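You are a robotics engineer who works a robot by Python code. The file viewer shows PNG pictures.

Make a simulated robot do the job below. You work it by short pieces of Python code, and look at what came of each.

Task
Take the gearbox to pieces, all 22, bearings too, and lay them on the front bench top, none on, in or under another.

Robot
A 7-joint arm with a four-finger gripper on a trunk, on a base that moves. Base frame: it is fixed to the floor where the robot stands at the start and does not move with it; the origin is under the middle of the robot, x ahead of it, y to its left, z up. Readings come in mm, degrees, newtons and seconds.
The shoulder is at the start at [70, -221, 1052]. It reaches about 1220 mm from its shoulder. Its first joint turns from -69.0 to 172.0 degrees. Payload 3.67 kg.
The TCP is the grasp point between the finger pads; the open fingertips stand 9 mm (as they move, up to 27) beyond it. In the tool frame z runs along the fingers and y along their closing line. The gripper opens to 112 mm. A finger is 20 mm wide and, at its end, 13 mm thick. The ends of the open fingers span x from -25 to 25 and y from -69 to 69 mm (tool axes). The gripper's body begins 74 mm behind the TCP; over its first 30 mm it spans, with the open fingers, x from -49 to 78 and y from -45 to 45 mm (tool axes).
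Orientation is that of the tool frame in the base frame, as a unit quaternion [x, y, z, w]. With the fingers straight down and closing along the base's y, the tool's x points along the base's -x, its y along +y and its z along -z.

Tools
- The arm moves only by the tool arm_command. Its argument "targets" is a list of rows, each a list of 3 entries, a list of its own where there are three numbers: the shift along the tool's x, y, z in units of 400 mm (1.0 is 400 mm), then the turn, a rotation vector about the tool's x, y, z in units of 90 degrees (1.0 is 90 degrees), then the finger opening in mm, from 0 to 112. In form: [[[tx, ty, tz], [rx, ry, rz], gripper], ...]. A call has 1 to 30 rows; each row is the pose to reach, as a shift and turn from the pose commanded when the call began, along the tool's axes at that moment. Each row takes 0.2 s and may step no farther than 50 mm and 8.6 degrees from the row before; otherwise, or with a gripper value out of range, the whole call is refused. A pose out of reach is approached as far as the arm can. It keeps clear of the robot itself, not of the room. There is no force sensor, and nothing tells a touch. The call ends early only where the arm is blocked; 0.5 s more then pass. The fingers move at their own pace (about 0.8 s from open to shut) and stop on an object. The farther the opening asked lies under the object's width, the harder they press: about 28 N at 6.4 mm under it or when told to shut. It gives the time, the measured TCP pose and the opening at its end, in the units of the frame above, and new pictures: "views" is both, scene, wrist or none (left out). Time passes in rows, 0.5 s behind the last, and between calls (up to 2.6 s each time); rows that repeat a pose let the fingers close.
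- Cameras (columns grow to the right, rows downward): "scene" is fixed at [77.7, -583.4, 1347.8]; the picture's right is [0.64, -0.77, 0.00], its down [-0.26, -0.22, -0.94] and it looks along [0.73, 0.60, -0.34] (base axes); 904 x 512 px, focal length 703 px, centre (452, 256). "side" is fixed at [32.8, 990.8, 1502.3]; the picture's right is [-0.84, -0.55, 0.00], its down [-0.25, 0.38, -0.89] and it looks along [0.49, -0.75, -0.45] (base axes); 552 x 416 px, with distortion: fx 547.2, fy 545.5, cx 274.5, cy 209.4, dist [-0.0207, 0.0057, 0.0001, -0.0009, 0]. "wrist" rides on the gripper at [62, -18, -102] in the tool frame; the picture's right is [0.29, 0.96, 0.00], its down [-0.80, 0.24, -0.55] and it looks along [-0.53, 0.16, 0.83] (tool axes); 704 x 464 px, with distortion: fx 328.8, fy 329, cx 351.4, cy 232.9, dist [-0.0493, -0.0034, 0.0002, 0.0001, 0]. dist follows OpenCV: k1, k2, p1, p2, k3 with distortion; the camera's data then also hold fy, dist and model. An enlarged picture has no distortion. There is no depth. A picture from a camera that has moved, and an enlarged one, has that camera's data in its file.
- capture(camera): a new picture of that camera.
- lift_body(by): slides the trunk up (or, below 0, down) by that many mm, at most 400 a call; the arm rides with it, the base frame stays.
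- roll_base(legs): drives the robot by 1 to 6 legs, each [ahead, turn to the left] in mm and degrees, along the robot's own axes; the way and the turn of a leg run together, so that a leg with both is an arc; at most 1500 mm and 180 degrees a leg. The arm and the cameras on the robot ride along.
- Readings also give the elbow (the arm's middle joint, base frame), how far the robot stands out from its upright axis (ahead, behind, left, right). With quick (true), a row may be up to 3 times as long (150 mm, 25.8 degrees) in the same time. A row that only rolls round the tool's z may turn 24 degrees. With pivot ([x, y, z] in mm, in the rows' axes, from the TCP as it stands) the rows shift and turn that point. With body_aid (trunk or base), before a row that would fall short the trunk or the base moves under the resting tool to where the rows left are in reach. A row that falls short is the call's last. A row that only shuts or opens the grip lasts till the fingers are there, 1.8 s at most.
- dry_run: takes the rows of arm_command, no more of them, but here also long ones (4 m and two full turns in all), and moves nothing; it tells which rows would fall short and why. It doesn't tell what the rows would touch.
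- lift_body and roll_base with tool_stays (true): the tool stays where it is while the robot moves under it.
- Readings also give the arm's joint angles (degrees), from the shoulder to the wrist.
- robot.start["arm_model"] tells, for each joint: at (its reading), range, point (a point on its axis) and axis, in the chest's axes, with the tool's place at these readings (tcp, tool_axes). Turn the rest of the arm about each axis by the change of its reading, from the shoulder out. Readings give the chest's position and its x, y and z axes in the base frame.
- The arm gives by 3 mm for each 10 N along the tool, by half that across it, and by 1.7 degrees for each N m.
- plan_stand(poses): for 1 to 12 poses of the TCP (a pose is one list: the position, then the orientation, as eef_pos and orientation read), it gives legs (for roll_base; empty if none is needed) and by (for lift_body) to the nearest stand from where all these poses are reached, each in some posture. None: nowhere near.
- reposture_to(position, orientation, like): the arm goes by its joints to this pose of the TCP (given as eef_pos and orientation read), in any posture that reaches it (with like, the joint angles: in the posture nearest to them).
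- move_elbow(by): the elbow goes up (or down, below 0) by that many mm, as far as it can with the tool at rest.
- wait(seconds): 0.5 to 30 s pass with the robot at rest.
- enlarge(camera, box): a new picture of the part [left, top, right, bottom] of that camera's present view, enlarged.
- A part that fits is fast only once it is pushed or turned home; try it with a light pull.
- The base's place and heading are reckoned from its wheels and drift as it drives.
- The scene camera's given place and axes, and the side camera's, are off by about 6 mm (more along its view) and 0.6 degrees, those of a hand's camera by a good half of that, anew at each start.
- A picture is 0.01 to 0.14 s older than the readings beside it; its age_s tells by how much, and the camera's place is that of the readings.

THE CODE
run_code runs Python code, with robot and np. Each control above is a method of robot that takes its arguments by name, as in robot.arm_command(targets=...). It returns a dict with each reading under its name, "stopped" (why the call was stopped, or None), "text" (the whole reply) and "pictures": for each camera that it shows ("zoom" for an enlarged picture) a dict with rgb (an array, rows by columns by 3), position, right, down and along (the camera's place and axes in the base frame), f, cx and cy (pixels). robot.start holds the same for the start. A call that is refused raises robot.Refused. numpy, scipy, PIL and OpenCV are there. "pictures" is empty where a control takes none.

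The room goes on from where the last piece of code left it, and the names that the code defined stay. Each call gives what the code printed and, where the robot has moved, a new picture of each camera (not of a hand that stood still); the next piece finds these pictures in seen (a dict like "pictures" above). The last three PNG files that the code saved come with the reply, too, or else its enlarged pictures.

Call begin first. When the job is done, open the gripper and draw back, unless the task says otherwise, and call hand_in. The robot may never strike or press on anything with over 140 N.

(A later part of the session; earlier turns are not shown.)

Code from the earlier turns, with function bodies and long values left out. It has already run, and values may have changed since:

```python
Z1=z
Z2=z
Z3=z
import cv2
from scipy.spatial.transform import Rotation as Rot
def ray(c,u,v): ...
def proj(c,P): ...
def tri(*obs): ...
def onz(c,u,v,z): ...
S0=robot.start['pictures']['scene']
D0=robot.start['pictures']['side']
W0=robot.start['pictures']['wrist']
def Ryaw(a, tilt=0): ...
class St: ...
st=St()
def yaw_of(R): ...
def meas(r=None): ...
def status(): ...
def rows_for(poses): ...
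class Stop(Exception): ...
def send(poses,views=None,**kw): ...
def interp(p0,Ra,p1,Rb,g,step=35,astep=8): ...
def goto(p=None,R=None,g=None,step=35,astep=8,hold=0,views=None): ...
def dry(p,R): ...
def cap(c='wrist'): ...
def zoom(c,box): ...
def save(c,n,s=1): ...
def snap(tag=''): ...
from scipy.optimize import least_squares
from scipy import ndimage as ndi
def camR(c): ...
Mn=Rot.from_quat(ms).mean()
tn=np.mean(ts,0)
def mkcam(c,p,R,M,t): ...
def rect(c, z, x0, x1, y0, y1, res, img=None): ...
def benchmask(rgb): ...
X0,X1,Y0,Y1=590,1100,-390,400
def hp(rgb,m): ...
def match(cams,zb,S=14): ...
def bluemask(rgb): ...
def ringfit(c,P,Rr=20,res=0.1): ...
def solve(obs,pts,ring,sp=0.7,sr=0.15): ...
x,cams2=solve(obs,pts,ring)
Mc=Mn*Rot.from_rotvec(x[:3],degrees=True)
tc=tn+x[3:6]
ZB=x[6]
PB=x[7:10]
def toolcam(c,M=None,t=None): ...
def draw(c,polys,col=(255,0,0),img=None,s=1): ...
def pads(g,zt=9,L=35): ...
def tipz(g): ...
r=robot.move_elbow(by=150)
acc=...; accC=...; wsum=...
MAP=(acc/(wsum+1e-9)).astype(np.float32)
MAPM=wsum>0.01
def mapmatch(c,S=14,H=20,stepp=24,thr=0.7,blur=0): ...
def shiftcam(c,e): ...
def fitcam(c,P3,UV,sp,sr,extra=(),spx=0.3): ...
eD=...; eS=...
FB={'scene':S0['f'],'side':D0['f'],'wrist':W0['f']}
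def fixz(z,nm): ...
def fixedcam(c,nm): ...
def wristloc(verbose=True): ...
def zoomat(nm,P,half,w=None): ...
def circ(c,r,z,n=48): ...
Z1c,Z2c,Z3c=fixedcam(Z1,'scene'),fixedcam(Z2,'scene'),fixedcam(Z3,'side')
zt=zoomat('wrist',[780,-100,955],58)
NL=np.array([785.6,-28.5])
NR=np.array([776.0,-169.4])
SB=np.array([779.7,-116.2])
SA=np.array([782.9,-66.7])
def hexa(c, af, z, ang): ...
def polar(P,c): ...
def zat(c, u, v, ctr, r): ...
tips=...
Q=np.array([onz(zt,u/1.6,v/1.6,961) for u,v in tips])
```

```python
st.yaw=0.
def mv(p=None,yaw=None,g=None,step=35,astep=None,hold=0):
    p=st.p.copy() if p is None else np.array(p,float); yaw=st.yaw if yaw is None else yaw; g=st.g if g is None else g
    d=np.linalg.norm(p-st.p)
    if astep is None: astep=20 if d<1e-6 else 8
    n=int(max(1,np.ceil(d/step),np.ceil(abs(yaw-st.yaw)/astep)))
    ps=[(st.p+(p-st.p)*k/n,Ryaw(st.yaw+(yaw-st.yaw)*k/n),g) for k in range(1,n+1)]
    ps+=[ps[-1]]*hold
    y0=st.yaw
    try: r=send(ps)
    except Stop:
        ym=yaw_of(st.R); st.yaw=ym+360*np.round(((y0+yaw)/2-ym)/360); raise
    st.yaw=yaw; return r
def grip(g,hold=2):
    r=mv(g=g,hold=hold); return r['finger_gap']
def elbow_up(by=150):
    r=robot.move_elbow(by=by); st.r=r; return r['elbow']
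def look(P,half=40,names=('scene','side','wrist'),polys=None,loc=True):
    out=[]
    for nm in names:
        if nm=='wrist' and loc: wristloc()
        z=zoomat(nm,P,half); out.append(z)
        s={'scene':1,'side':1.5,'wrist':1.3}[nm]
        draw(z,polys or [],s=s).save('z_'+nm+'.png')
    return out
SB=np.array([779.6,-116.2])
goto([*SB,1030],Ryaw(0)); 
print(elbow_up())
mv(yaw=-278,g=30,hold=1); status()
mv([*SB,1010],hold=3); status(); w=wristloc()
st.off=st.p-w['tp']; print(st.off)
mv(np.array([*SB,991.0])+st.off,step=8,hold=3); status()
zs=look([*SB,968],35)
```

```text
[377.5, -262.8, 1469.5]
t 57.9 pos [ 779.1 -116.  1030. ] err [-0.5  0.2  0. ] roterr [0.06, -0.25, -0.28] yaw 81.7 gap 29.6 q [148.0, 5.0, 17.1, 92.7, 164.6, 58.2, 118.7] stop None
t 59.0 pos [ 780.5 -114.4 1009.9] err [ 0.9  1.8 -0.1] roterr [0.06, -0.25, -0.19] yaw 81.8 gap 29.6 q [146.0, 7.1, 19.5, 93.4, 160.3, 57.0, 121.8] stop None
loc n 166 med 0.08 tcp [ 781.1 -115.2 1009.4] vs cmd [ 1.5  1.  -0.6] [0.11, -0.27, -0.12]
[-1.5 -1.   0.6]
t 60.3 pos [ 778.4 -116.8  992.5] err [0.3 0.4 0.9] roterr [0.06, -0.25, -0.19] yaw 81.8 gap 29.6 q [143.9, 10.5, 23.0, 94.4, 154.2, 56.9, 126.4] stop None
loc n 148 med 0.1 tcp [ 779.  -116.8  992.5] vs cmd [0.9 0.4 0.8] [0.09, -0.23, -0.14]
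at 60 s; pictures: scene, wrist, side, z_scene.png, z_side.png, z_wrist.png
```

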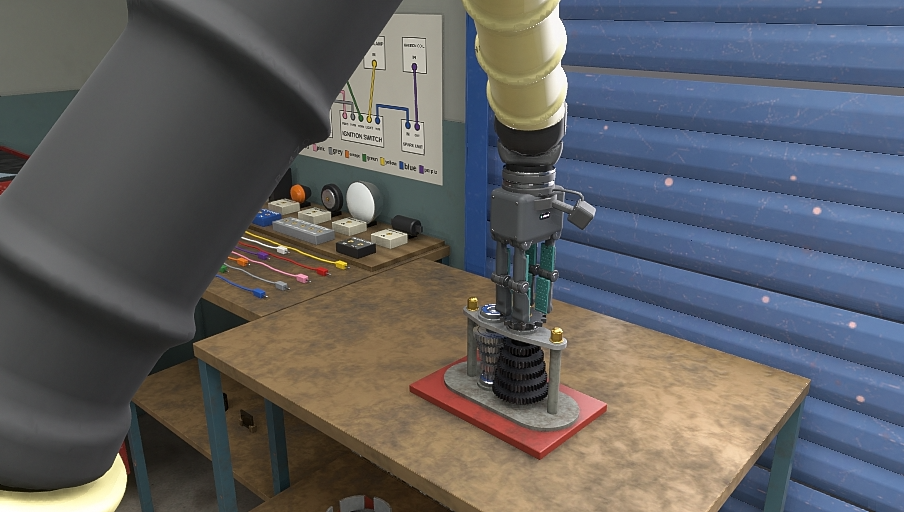

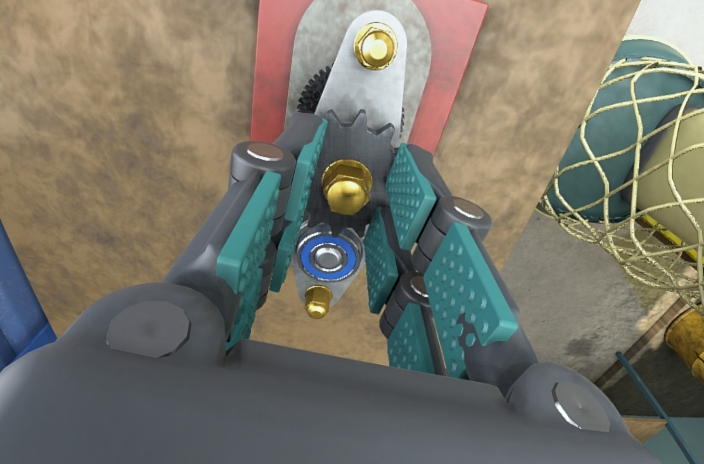

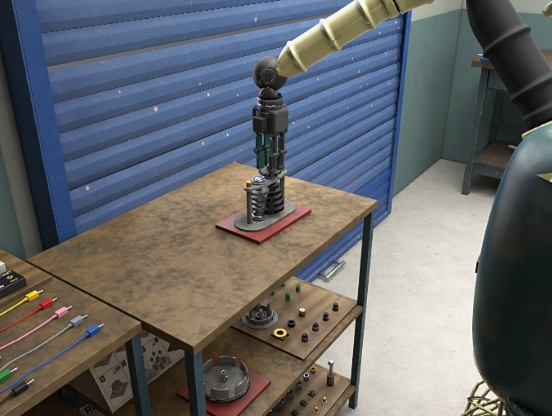

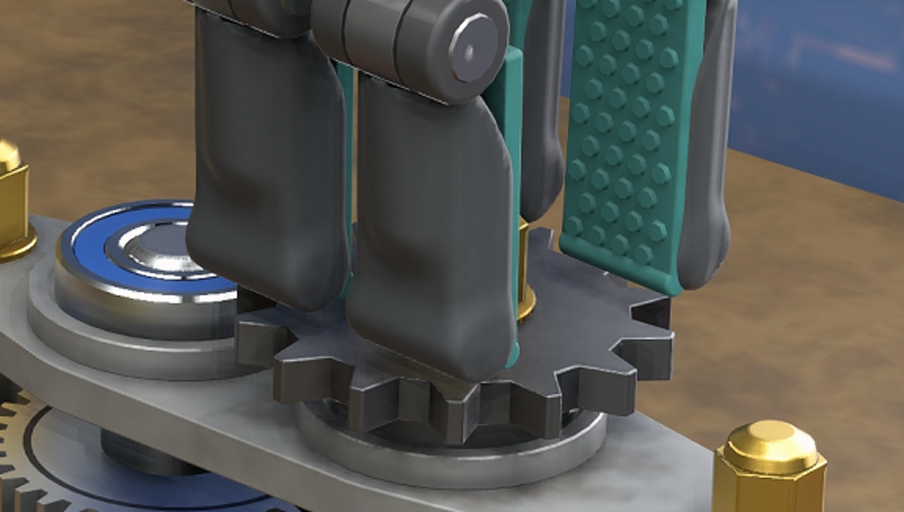

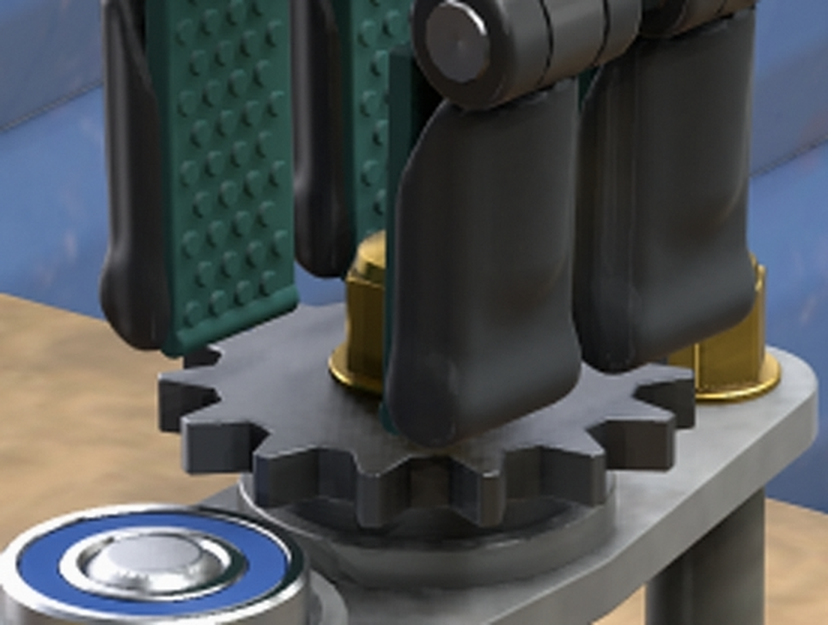

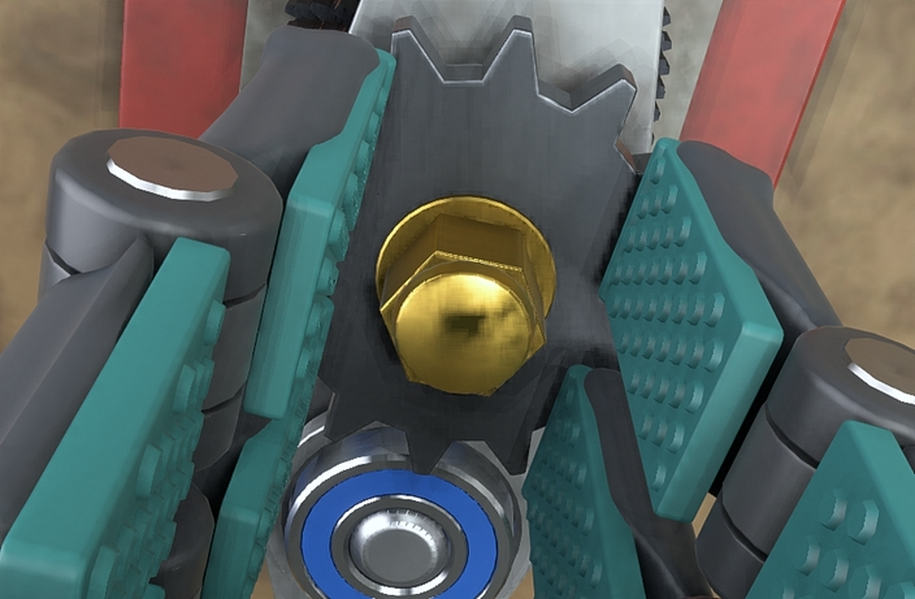

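```python
mv(st.p+[0.6,0.6,-1.3],hold=1)
print('gap',grip(4,hold=3)); status()
w=wristloc(); za=zoomat('wrist',[*SB,968],35)
mv(st.p+[0,0,0.2],yaw=st.yaw+60,astep=8,hold=2); status()
zs=look([*SB,968],35,names=('scene','wrist'))
save(za,'a.png',1.3)
```

```text
gap 14.2
t 62.1 pos [ 778.9 -116.9  991.6] err [ 0.2 -0.3  1.3] roterr [0.16, -0.01, 0.13] yaw 82.1 gap 14.2 q [143.2, 11.6, 24.4, 94.4, 152.2, 57.4, 127.6] stop None
loc n 152 med 0.1 tcp [ 779.2 -116.6  990.7] vs cmd [0.5 0.  0.4] [0.08, -0.09, 0.04]
t 64.2 pos [ 779.  -116.9  991.9] err [ 0.3 -0.3  1.4] roterr [-0.11, 0.04, 0.08] yaw 142.1 gap 14.2 q [134.9, 23.7, 41.6, 94.2, 132.3, 67.3, 81.5] stop None
loc n 172 med 0.08 tcp [ 779.5 -116.4  991.1] vs cmd [0.8 0.3 0.6] [-0.0, 0.03, 0.07]
at 64 s; pictures: scene, wrist, side, z_scene.png, z_wrist.png, a.png
```

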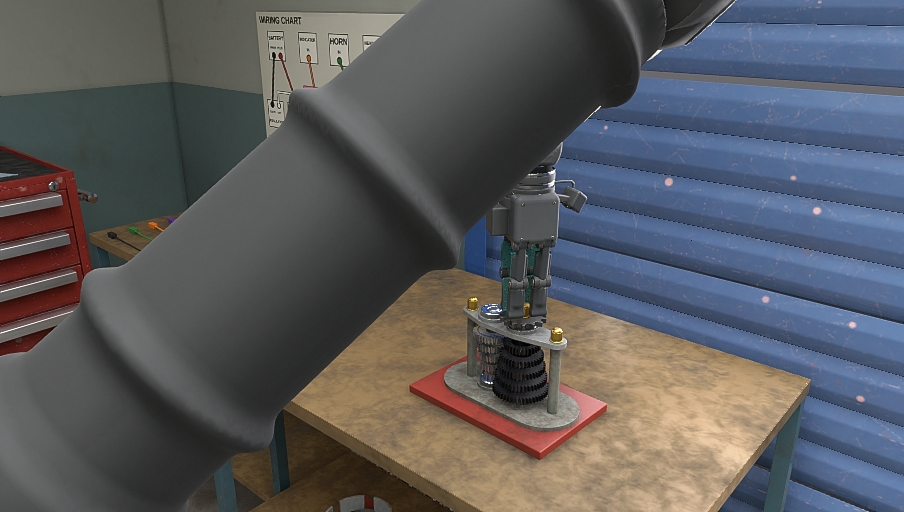

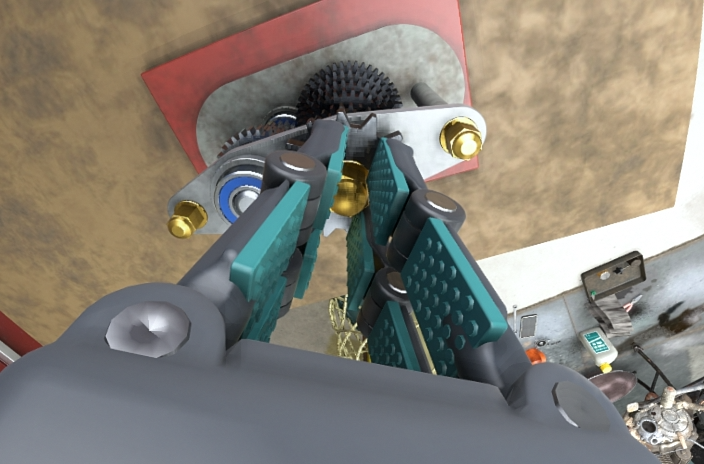

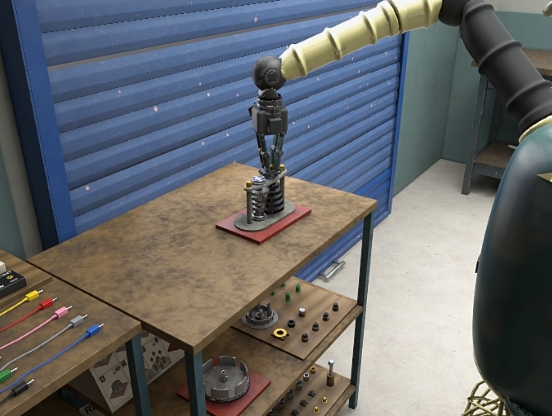

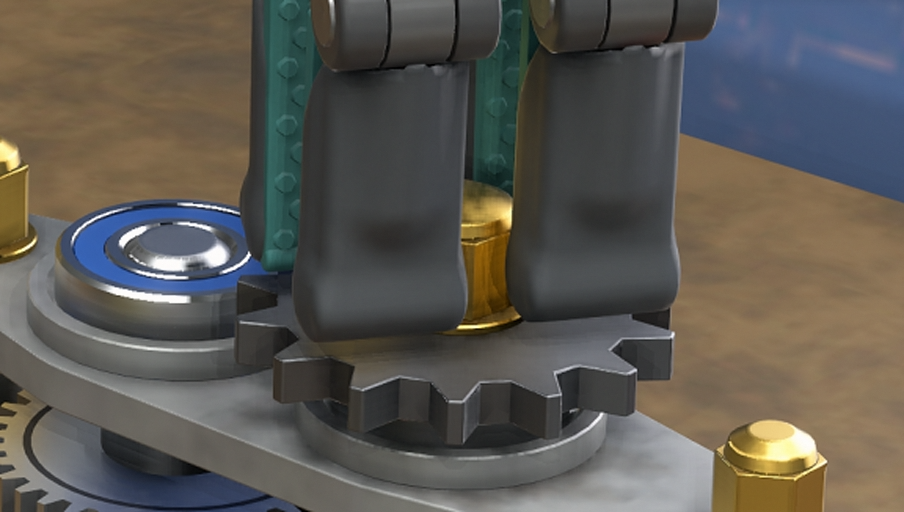

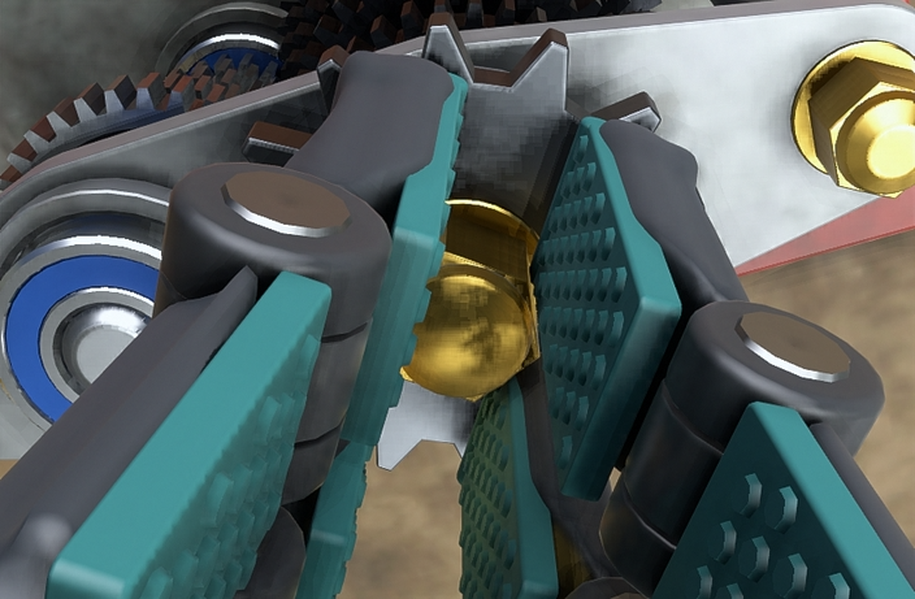

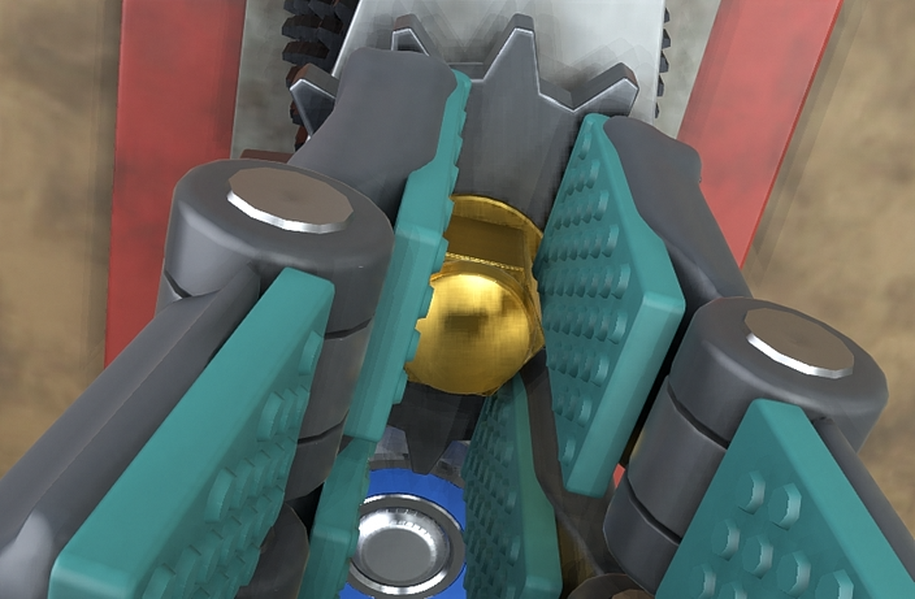

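```python
mv(st.p+[0,0,1.2],yaw=22,astep=8,hold=2); status()
zs=look([*SB,968],30,names=('scene','side','wrist'))
```

```text
t 71.0 pos [ 778.3 -116.6  991.7] err [-0.4  0.  -0. ] roterr [0.18, 0.27, 0.26] yaw 22.3 gap 14.2 q [114.1, 35.3, 74.0, 94.2, 109.6, 87.2, -146.6] stop None
loc n 313 med 0.06 tcp [ 779.  -116.5  992. ] vs cmd [0.3 0.2 0.3] [0.09, 0.18, 0.18]
at 71 s; pictures: scene, wrist, side, z_scene.png, z_side.png, z_wrist.png
```

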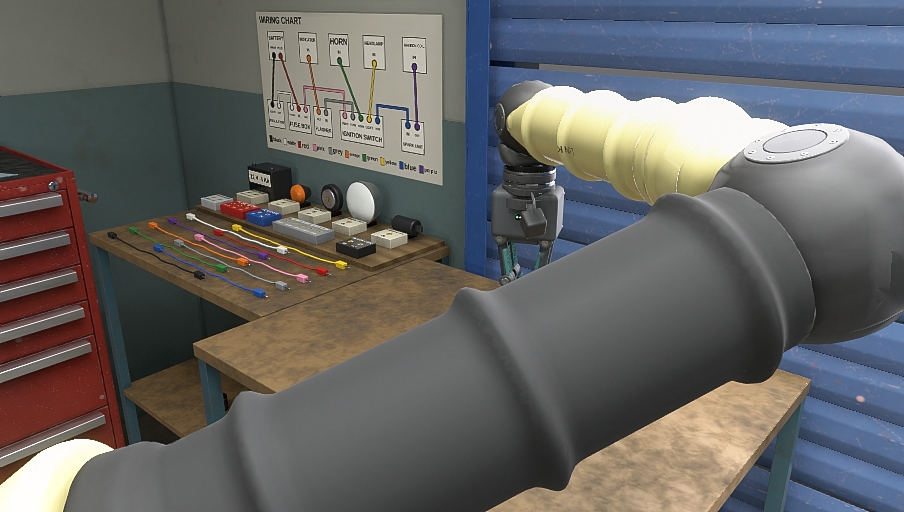

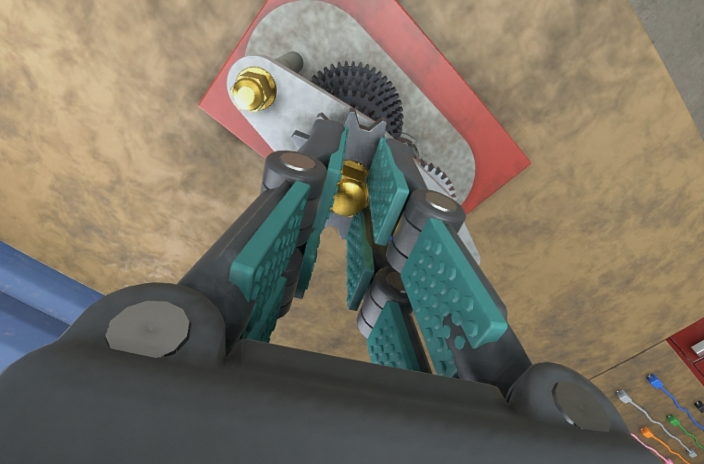

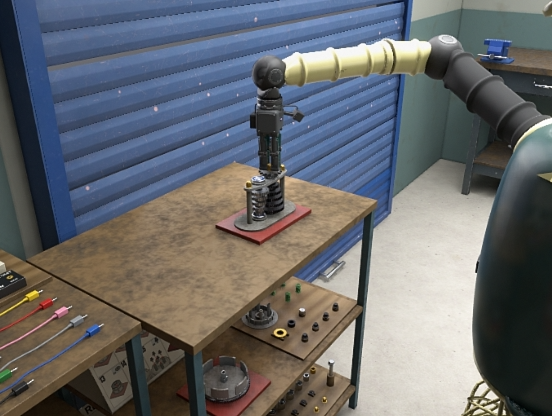

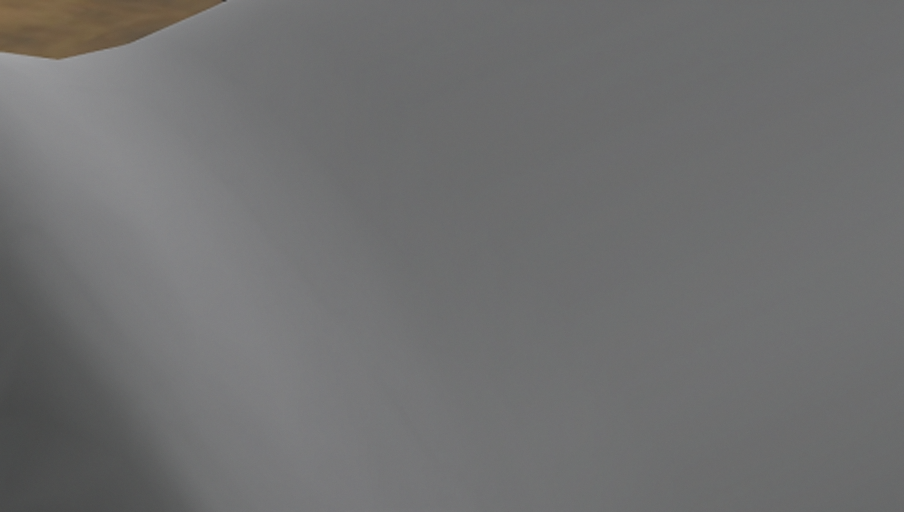

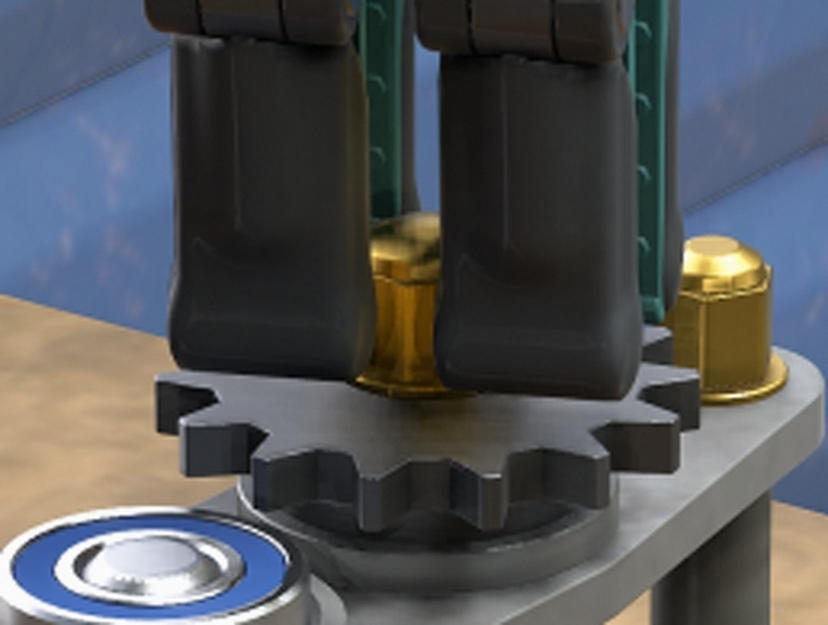

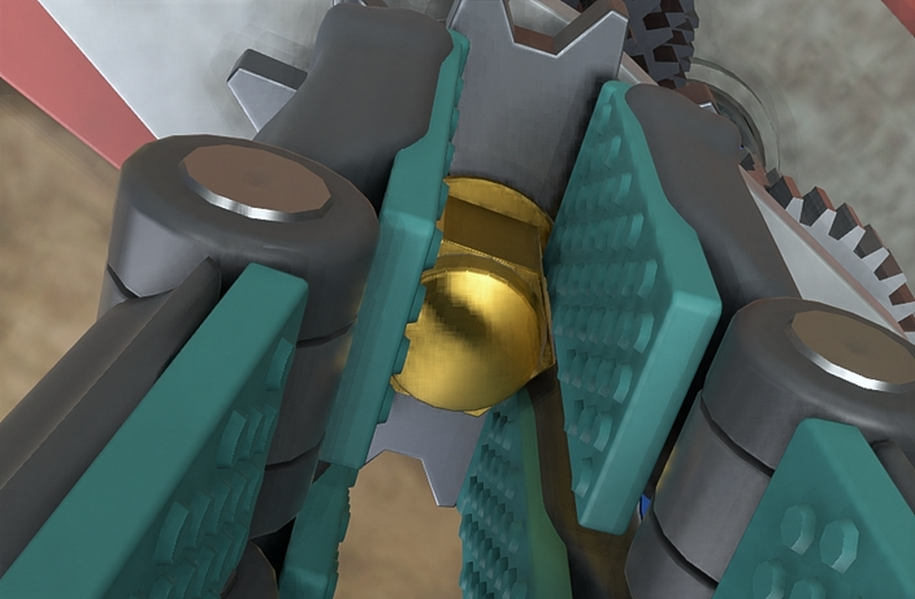

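```python
grip(30,hold=1)
mv(st.p+[0,0,25],hold=0)
mv(yaw=-278,hold=1); print(elbow_up(250)); status()
zs=look([*SB,968],25,names=('scene','side','wrist'),polys=[circ(SB,11.2,z) for z in (962.2,)]+[hexa(SB,17,974.2,22)])
```

```text
[383.9, -280.1, 1463.0]
t 77.7 pos [ 779.6 -117.2 1017.2] err [ 0.9 -0.6  0.5] roterr [0.16, -0.01, 0.13] yaw 82.1 gap 29.6 q [146.3, 8.0, 20.2, 93.3, 159.5, 58.1, 122.2] stop None
loc n 173 med 0.09 tcp [ 779.9 -118.  1016.7] vs cmd [ 1.2 -1.4 -0. ] [0.21, -0.1, 0.04]
at 78 s; pictures: scene, wrist, side, z_scene.png, z_side.png, z_wrist.png
```

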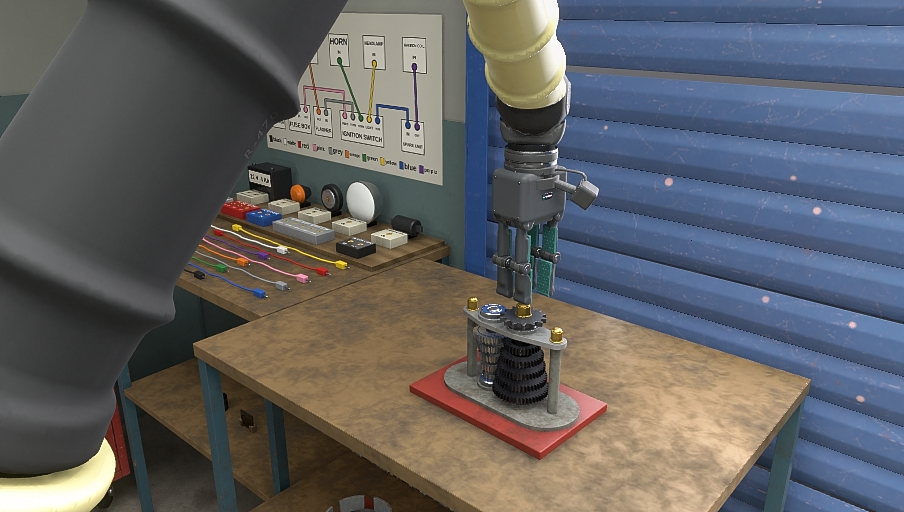

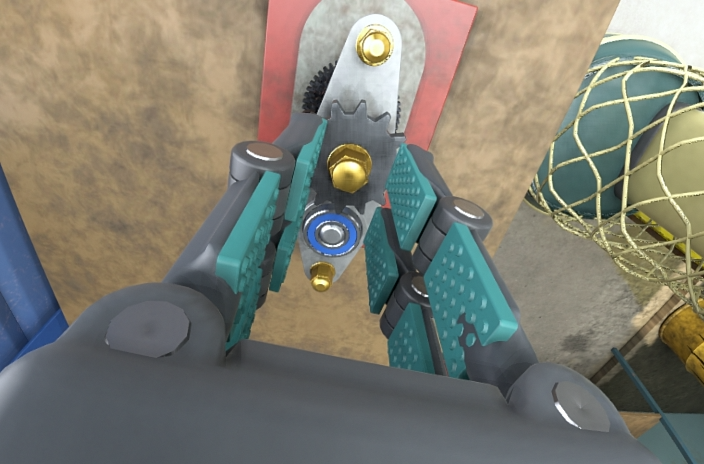

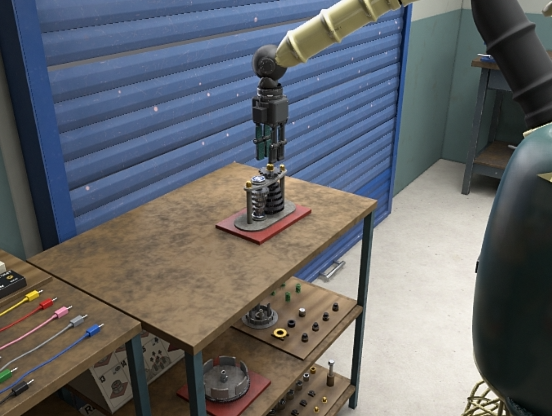

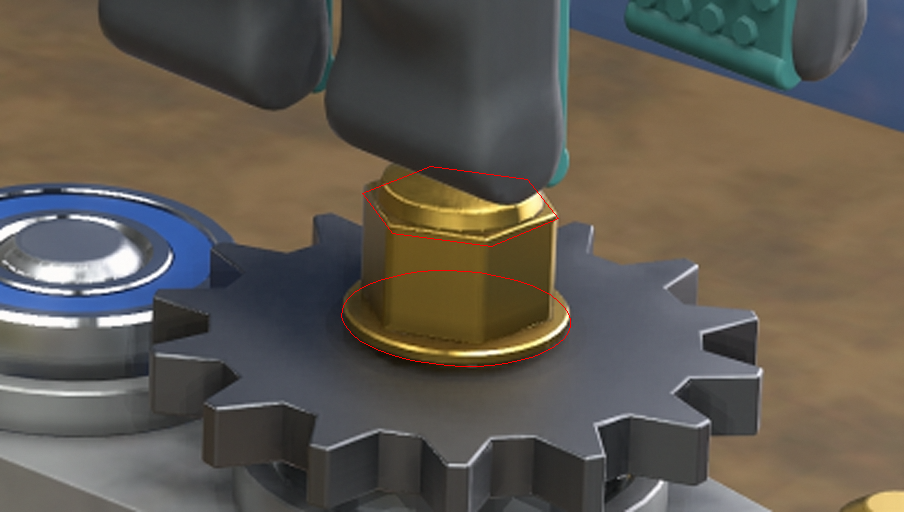

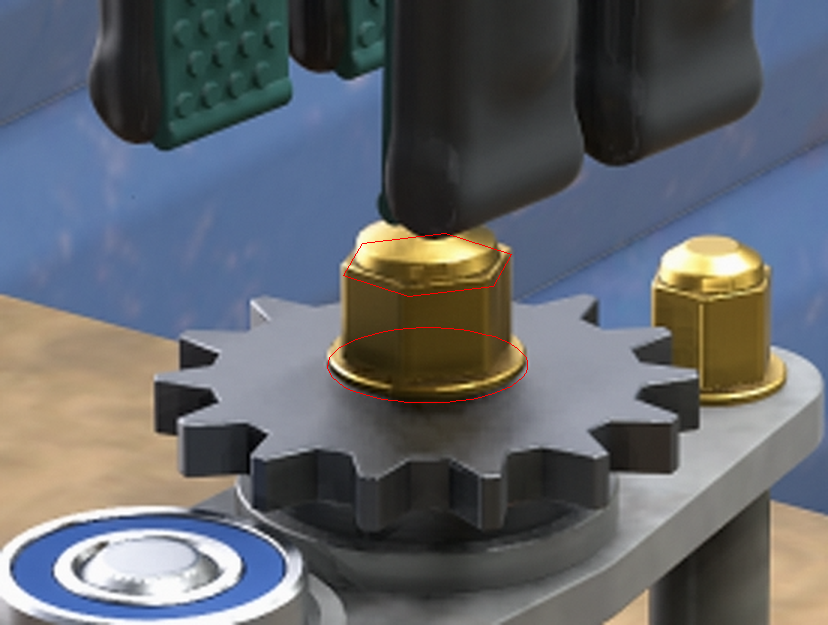

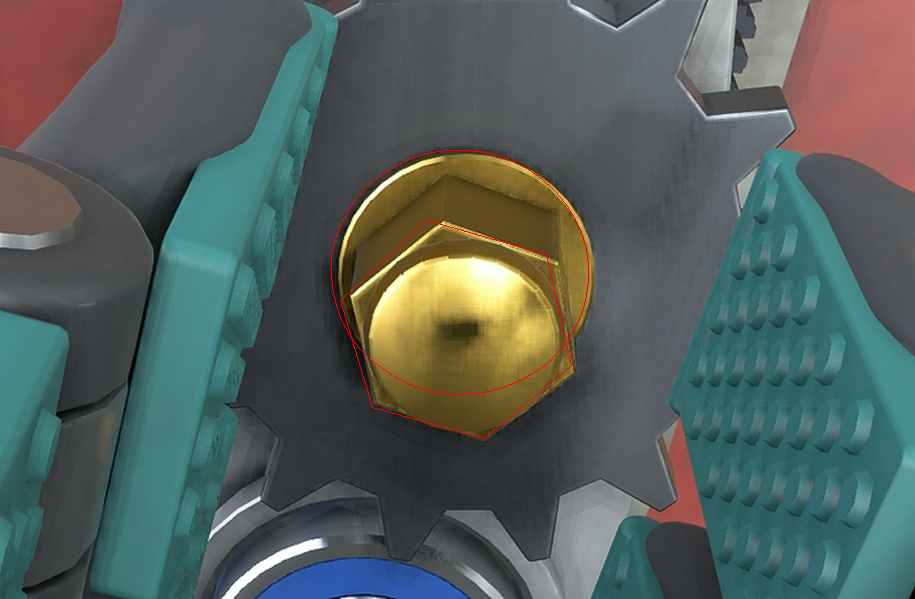

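```python
SB=np.array([779.4,-116.2])
def goldmask(rgb):
    h=cv2.cvtColor(cv2.GaussianBlur(rgb,(0,0),1),cv2.COLOR_RGB2HSV)
    return (h[...,0]>=17)&(h[...,0]<=30)&(h[...,1]>150)&(h[...,2]>45)
def nutbottom(c,r,zc):
    z=zoomat('side',[*c,zc],30); m=goldmask(z['rgb']); u=int(proj(z,[*c,zc])[0,0])
    col=m[:,u-12:u+13].mean(1)>0.4
    if not col.any(): return np.nan,z
    v=np.where(col)[0].max()
    return zat(z,u,v,c,r)[2],z
def stroke(c,ztcp,y0,y1,gopen,gclose,rise,rf,zc,pull=4,up=0,astep=8):
    base=np.array([c[0],c[1],ztcp])+st.off
    if abs(st.yaw-y0)>1e-6:
        grip(gopen,hold=1)
        if up: mv(st.p+[0,0,up])
        mv(yaw=y0,hold=1)
    mv(base,step=8,hold=1)
    g0=grip(gclose,hold=2)
    mv(base+[0,0,rise],yaw=y1,astep=astep,hold=1); g1=st.r['finger_gap']
    b0,_=nutbottom(c,rf,zc); t0=wristloc(False)['tp']
    mv(st.p+[0,0,pull],step=2,hold=2)
    b1,z=nutbottom(c,rf,zc); t1=wristloc(False)['tp']
    print('gap',g0,g1,st.r['finger_gap'],'nut bottom %.1f -> %.1f'%(b0,b1),'tcp',t0,t1)
    free=b1-b0>0.65*pull
    if not free: mv(st.p-[0,0,pull],step=4)
    return free,z,b0
st.off=np.array([-0.6,-0.2,-0.4]); zt_=991.5; ims=[]
for k in range(3):
    free,z,b=stroke(SB,zt_,-278,22,30,4,1.6,11.2,970); ims.append(z['rgb']); zt_+=1.0
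    if free: break
print(free); save(np.hstack(ims),'a.png')
```

```text
gap 13.9 13.7 13.7 nut bottom 964.5 -> 963.3 tcp [ 779.1 -116.4  992.2] [ 779.2 -116.4  992.3]
gap 13.5 13.5 13.5 nut bottom 965.1 -> 965.1 tcp [ 779.  -116.5  994.3] [ 779.1 -116.5  994.3]
gap 13.6 13.6 13.6 nut bottom 966.0 -> 966.0 tcp [ 779.  -116.5  995.2] [ 779.  -116.5  995.2]
False
at 122 s; pictures: scene, wrist, side, a.png
```

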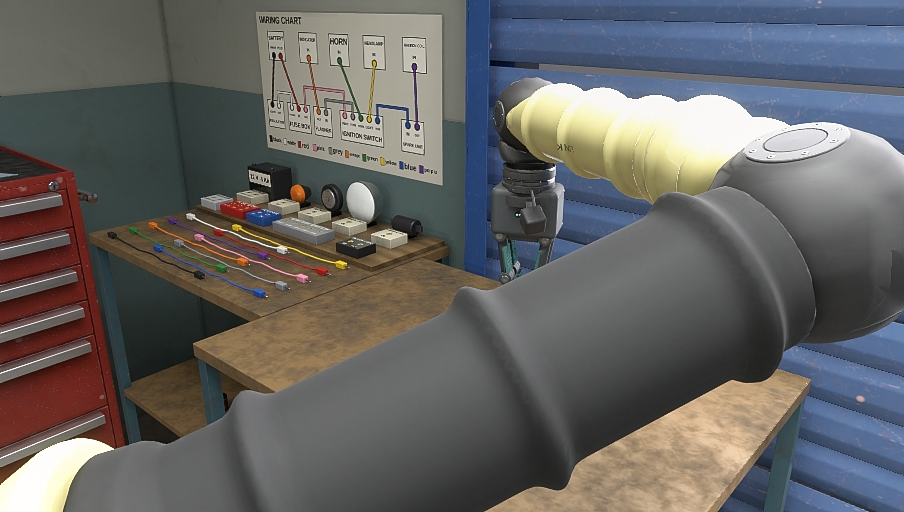

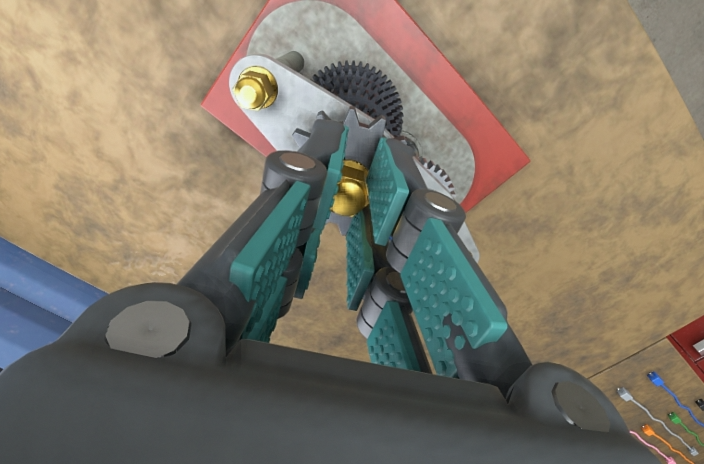

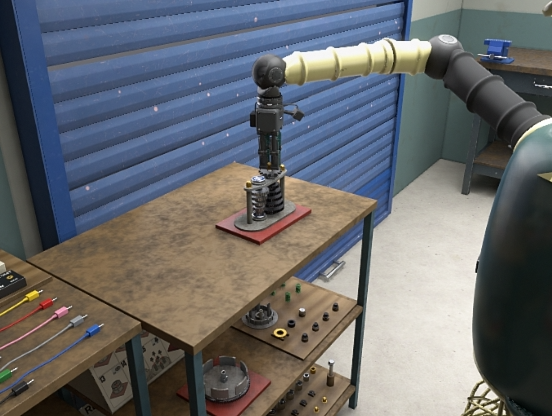

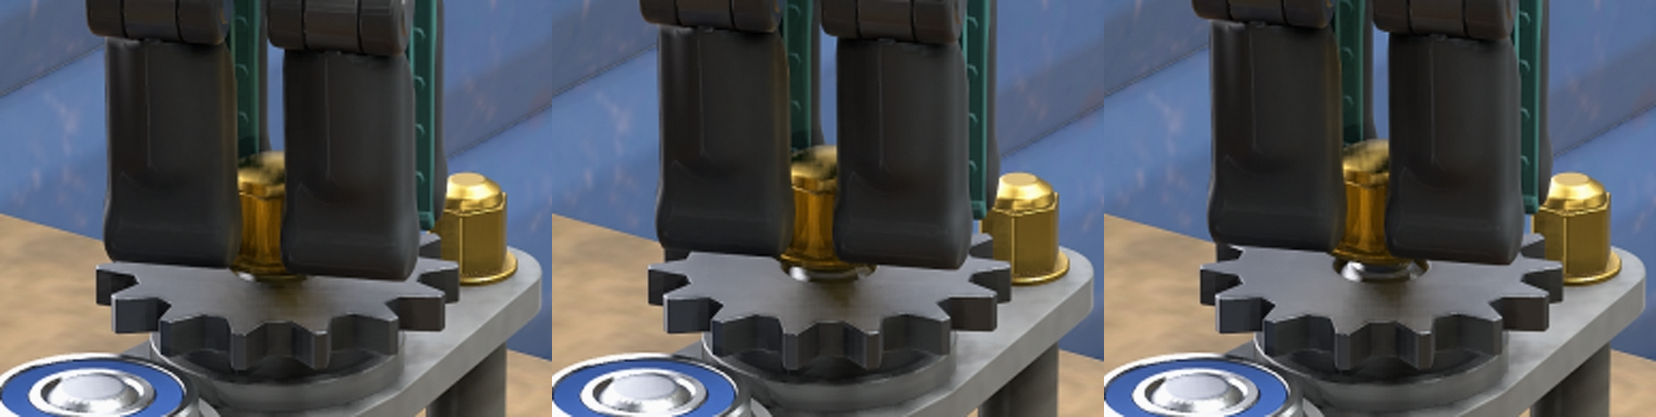

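```python
def stroke(c,ztcp,y0,y1,gopen,gclose,rise,zc,pull=3,up=0,astep=8):
    base=np.array([c[0],c[1],ztcp])+st.off
    if abs(st.yaw-y0)>1e-6:
        grip(gopen,hold=1)
        if up: mv(st.p+[0,0,up])
        mv(yaw=y0,hold=1)
    mv(base,step=8,hold=1)
    g0=grip(gclose,hold=2); ts=wristloc(False)['tp']
    mv(base+[0,0,rise],yaw=y1,astep=astep,hold=1); g1=st.r['finger_gap']
    t0=wristloc(False)['tp']
    mv(st.p+[0,0,pull],step=2,hold=2)
    z=zoomat('side',[*c,zc],30); t1=wristloc(False)['tp']
    print('gap',g0,g1,st.r['finger_gap'],'tcp',ts,t0,t1)
    free=t1[2]-t0[2]>0.5*pull
    if not free: mv(st.p-[0,0,pull],step=4)
    return free,z
ims=[]
for k in range(6):
    free,z=stroke(SB,zt_,-278,22,30,4,1.6,970); ims.append(z['rgb']); zt_+=1.15
    if free: break
print(free,zt_); save(np.hstack(ims[-3:]),'a.png')
```

```text
gap 13.6 13.6 13.6 tcp [ 779.2 -116.6  994.4] [ 779.2 -116.1  995.8] [ 779.7 -115.4  999.1]
True 995.65
at 138 s; pictures: scene, wrist, side, a.png
```

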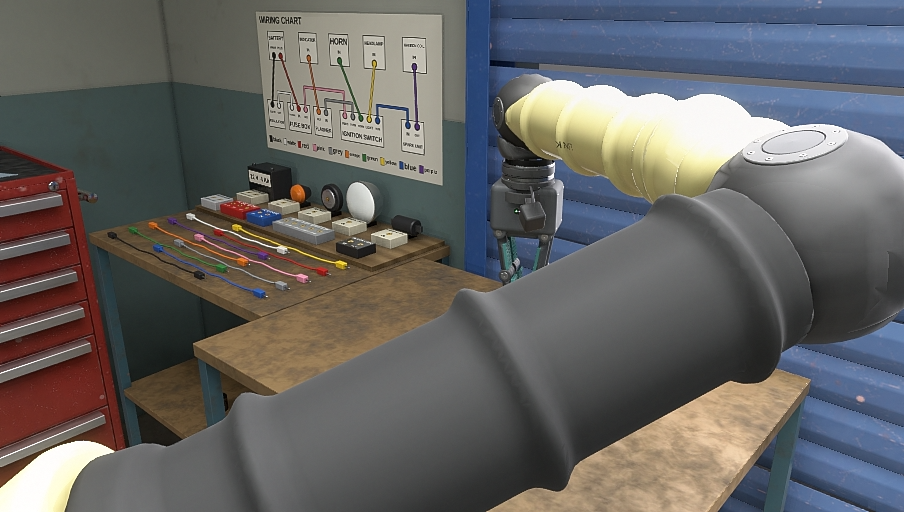

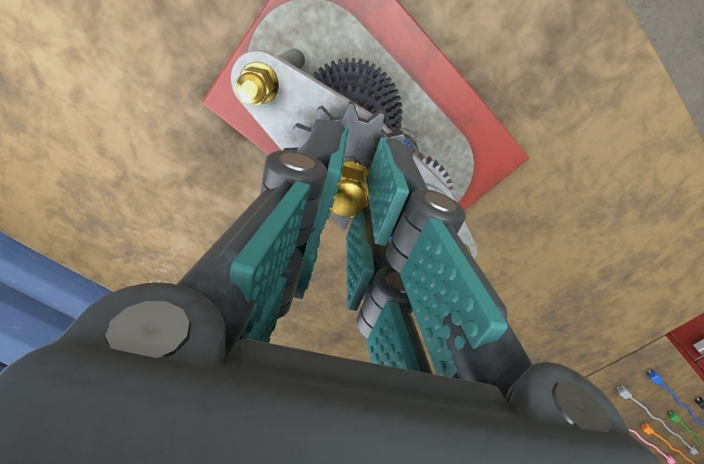

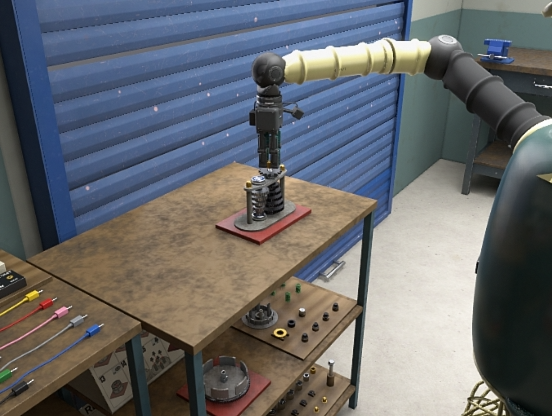

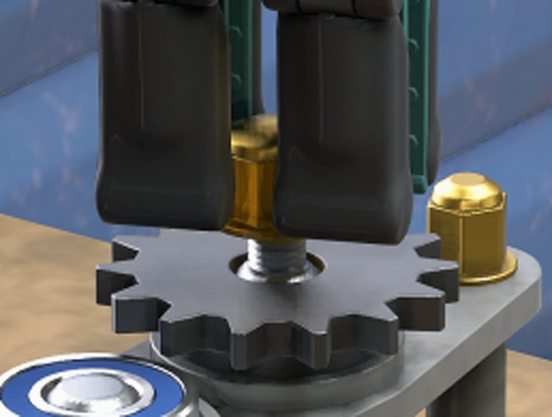

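```python
placed={}
def servo(p,verbose=False,hold=2,step=20):
    p=np.array(p,float)
    mv(p,hold=hold,step=step); w=wristloc(verbose); off=st.p-w['tp']
    return np.clip(off,-3,3)
def place(name,xy,drop,gopen,yaw=None,safe=1040,press=0.6,back=1040):
    # drop: TCP height over the part's underside
    if st.p[2]<safe: mv([st.p[0],st.p[1],safe])
    mv([xy[0],xy[1],st.p[2]],yaw=yaw,step=30)
    z=ZB+drop
    mv([xy[0],xy[1],z+40],step=30)
    off=servo([xy[0],xy[1],z+10],step=12)
    g0=st.r['finger_gap']
    mv([xy[0],xy[1],z+off[2]-press],step=2.5,hold=2)
    w=wristloc(False); print(name,'gap',g0,'tcp at set-down',w['tp'],'aim z %.1f'%z)
    # open in two steps
    g=st.r['finger_gap']; mv(g=min(112,g+2),hold=1); mv(g=min(112,gopen),hold=1)
    mv(st.p+[0,0,30],step=10); mv([xy[0],xy[1],z+80],hold=1)
    placed[name]=np.array(xy,float)
    wristloc(False); zz=zoomat('wrist',[xy[0],xy[1],ZB+5],55)
    if back: mv([xy[0],xy[1],back])
    return zz
mv(st.p+[0,0,15],step=3); mv(st.p+[0,0,30],hold=1); print(st.r['finger_gap'])
zz=place('nutC',(640,-330),29.2,28,yaw=0); save(zz,'a.png')
mv([770,-100,1040],yaw=-3.9,g=80); print(elbow_up(250))
zs=look([*SB,958],35,names=('scene','wrist'))
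```

```text
13.6
nutC gap 13.6 tcp at set-down [ 640.8 -331.6  849.7] aim z 849.3
[376.0, -262.9, 1479.7]
loc n 311 med 0.06 tcp [ 768.8  -99.1 1040.5] vs cmd [-1.2  0.9  0.5] [0.22, -0.11, 0.19]
at 156 s; pictures: scene, wrist, side, a.png, z_scene.png, z_wrist.png
```

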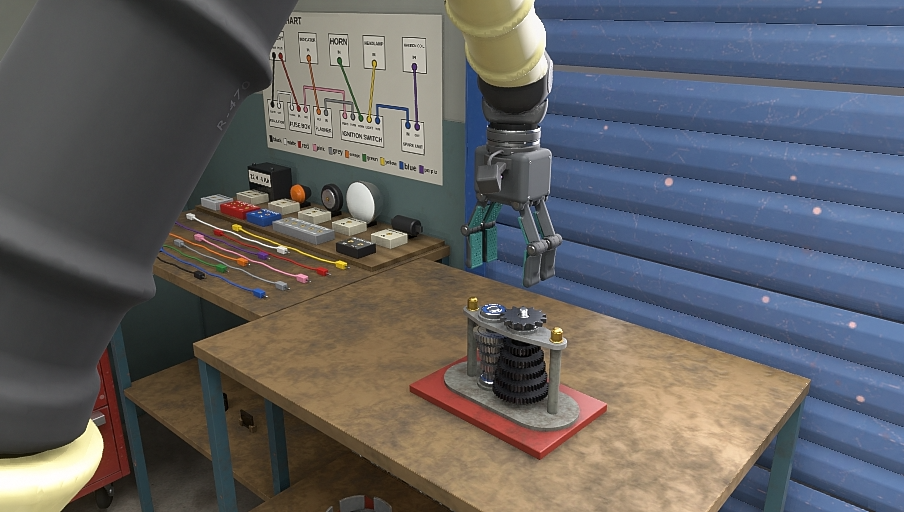

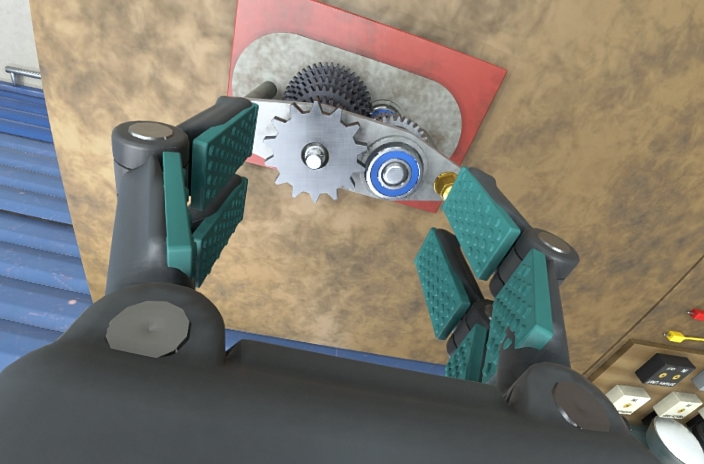

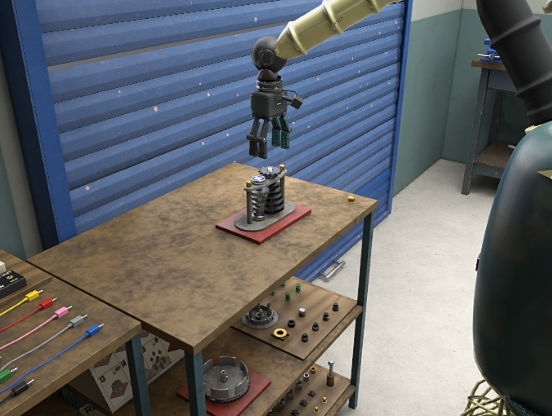

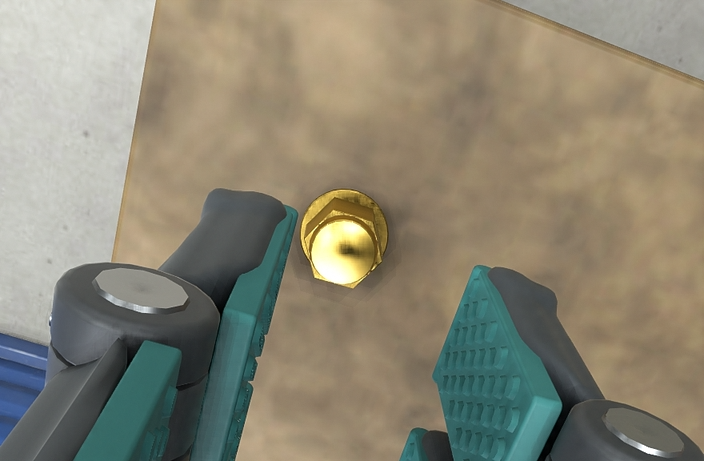

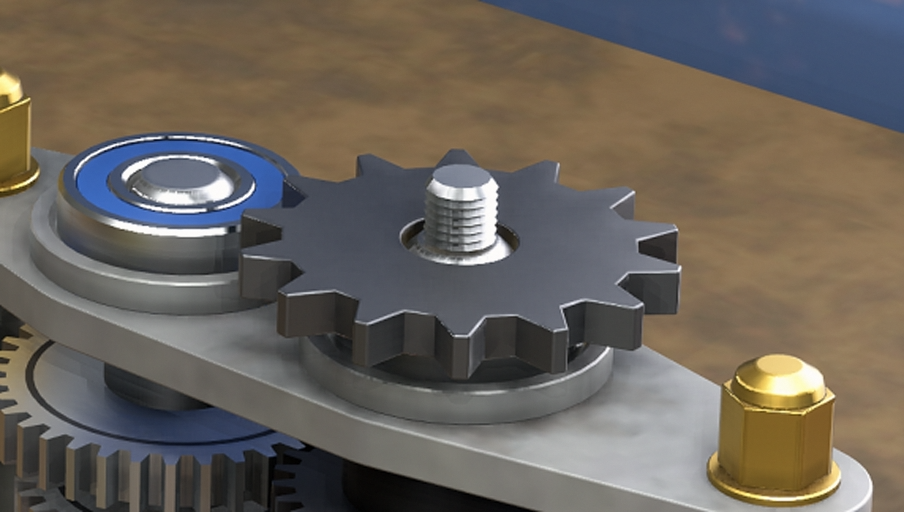

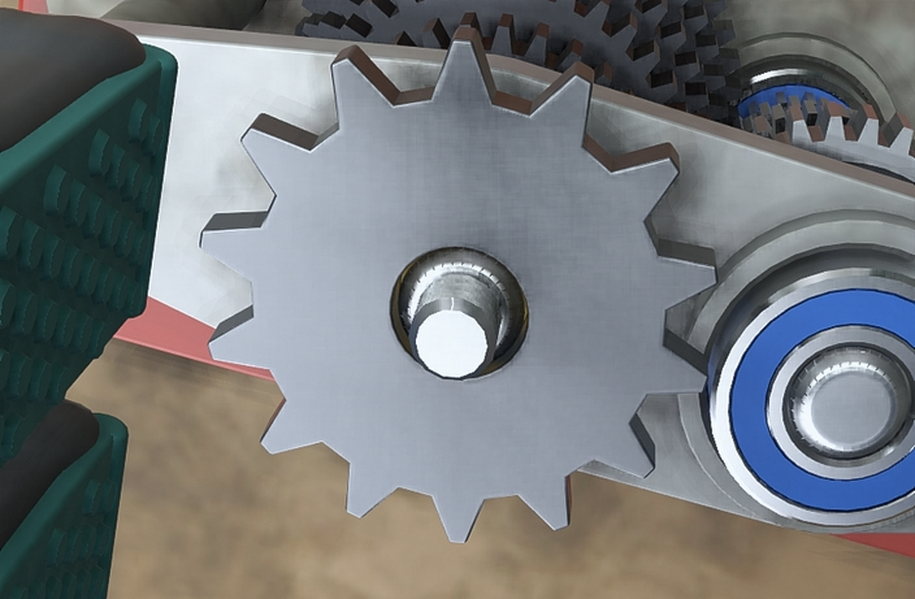

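```python
def tipz(g):
    L=55.;y0=15.5
    return 26.7-L+np.sqrt(L*L-(g/2-y0)**2)
def approach(c,ztip,width,yaw,gopen,above=25,safe=None,xoff=0):
    R=Ryaw(yaw); cc=np.array([c[0],c[1],0.])-R.apply([xoff,0,0]); z=ztip+tipz(width)
    safe=safe or max(st.p[2],z+above)
    if st.p[2]<safe: mv([st.p[0],st.p[1],safe])
    mv([cc[0],cc[1],st.p[2]],yaw=yaw,g=gopen)
    off=servo([cc[0],cc[1],z+above]); tgt=np.array([cc[0],cc[1],z])
    mv(tgt+off,step=8,hold=2); w=wristloc(False); e=tgt-w['tp']
    if np.abs(e).max()>0.5:
        mv(st.p+np.clip(e,-2,2),hold=1); w=wristloc(False)
    print('at',w['tp'],'aim',tgt)
    return tgt
def close(width,under=9):
    mv(g=width+2,hold=0); g=grip(max(0,width-under),hold=2); w=wristloc(False); print('closed gap',g,'tcp',w['tp']); st.zgrip=w['tp'][2]; return g
def lift(h,step=2,chunk=None):
    z0=st.p[2]; t0=st.w['tp'].copy(); chunk=chunk or h
    while st.p[2]<z0+h-1e-6:
        mv(st.p+[0,0,min(chunk,z0+h-st.p[2])],step=step,hold=1); w=wristloc(False)
        lag=(st.p[2]-z0)-(w['tp'][2]-t0[2])
        print('lift %.1f lag %.1f'%(st.p[2]-z0,lag),'tcp',w['tp'],'gap',st.r['finger_gap'])
        if lag>3: return False
    return True
approach(SB,955.3,59,-93.6,74)
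close(59)
ok=lift(20,chunk=5)
zs=look([*SB,968],35,names=('scene','side','wrist'))
```

```text
at [ 779.8 -116.8  980.1] aim [ 779.4 -116.2  980.2]
closed gap 54.3 tcp [ 779.6 -116.9  980.2]
lift 5.0 lag 1.3 tcp [ 779.4 -117.   983.9] gap 54.3
lift 10.0 lag 0.1 tcp [ 779.4 -116.6  990.1] gap 54.3
lift 15.0 lag 0.2 tcp [ 779.2 -116.6  995. ] gap 54.3
lift 20.0 lag -0.1 tcp [ 779.7 -117.  1000.2] gap 54.3
loc n 141 med 0.09 tcp [ 779.7 -117.  1000.2] vs cmd [ 1.2 -0.3  0.5] [0.12, 0.01, -0.18]
at 167 s; pictures: scene, wrist, side, z_scene.png, z_side.png, z_wrist.png
```

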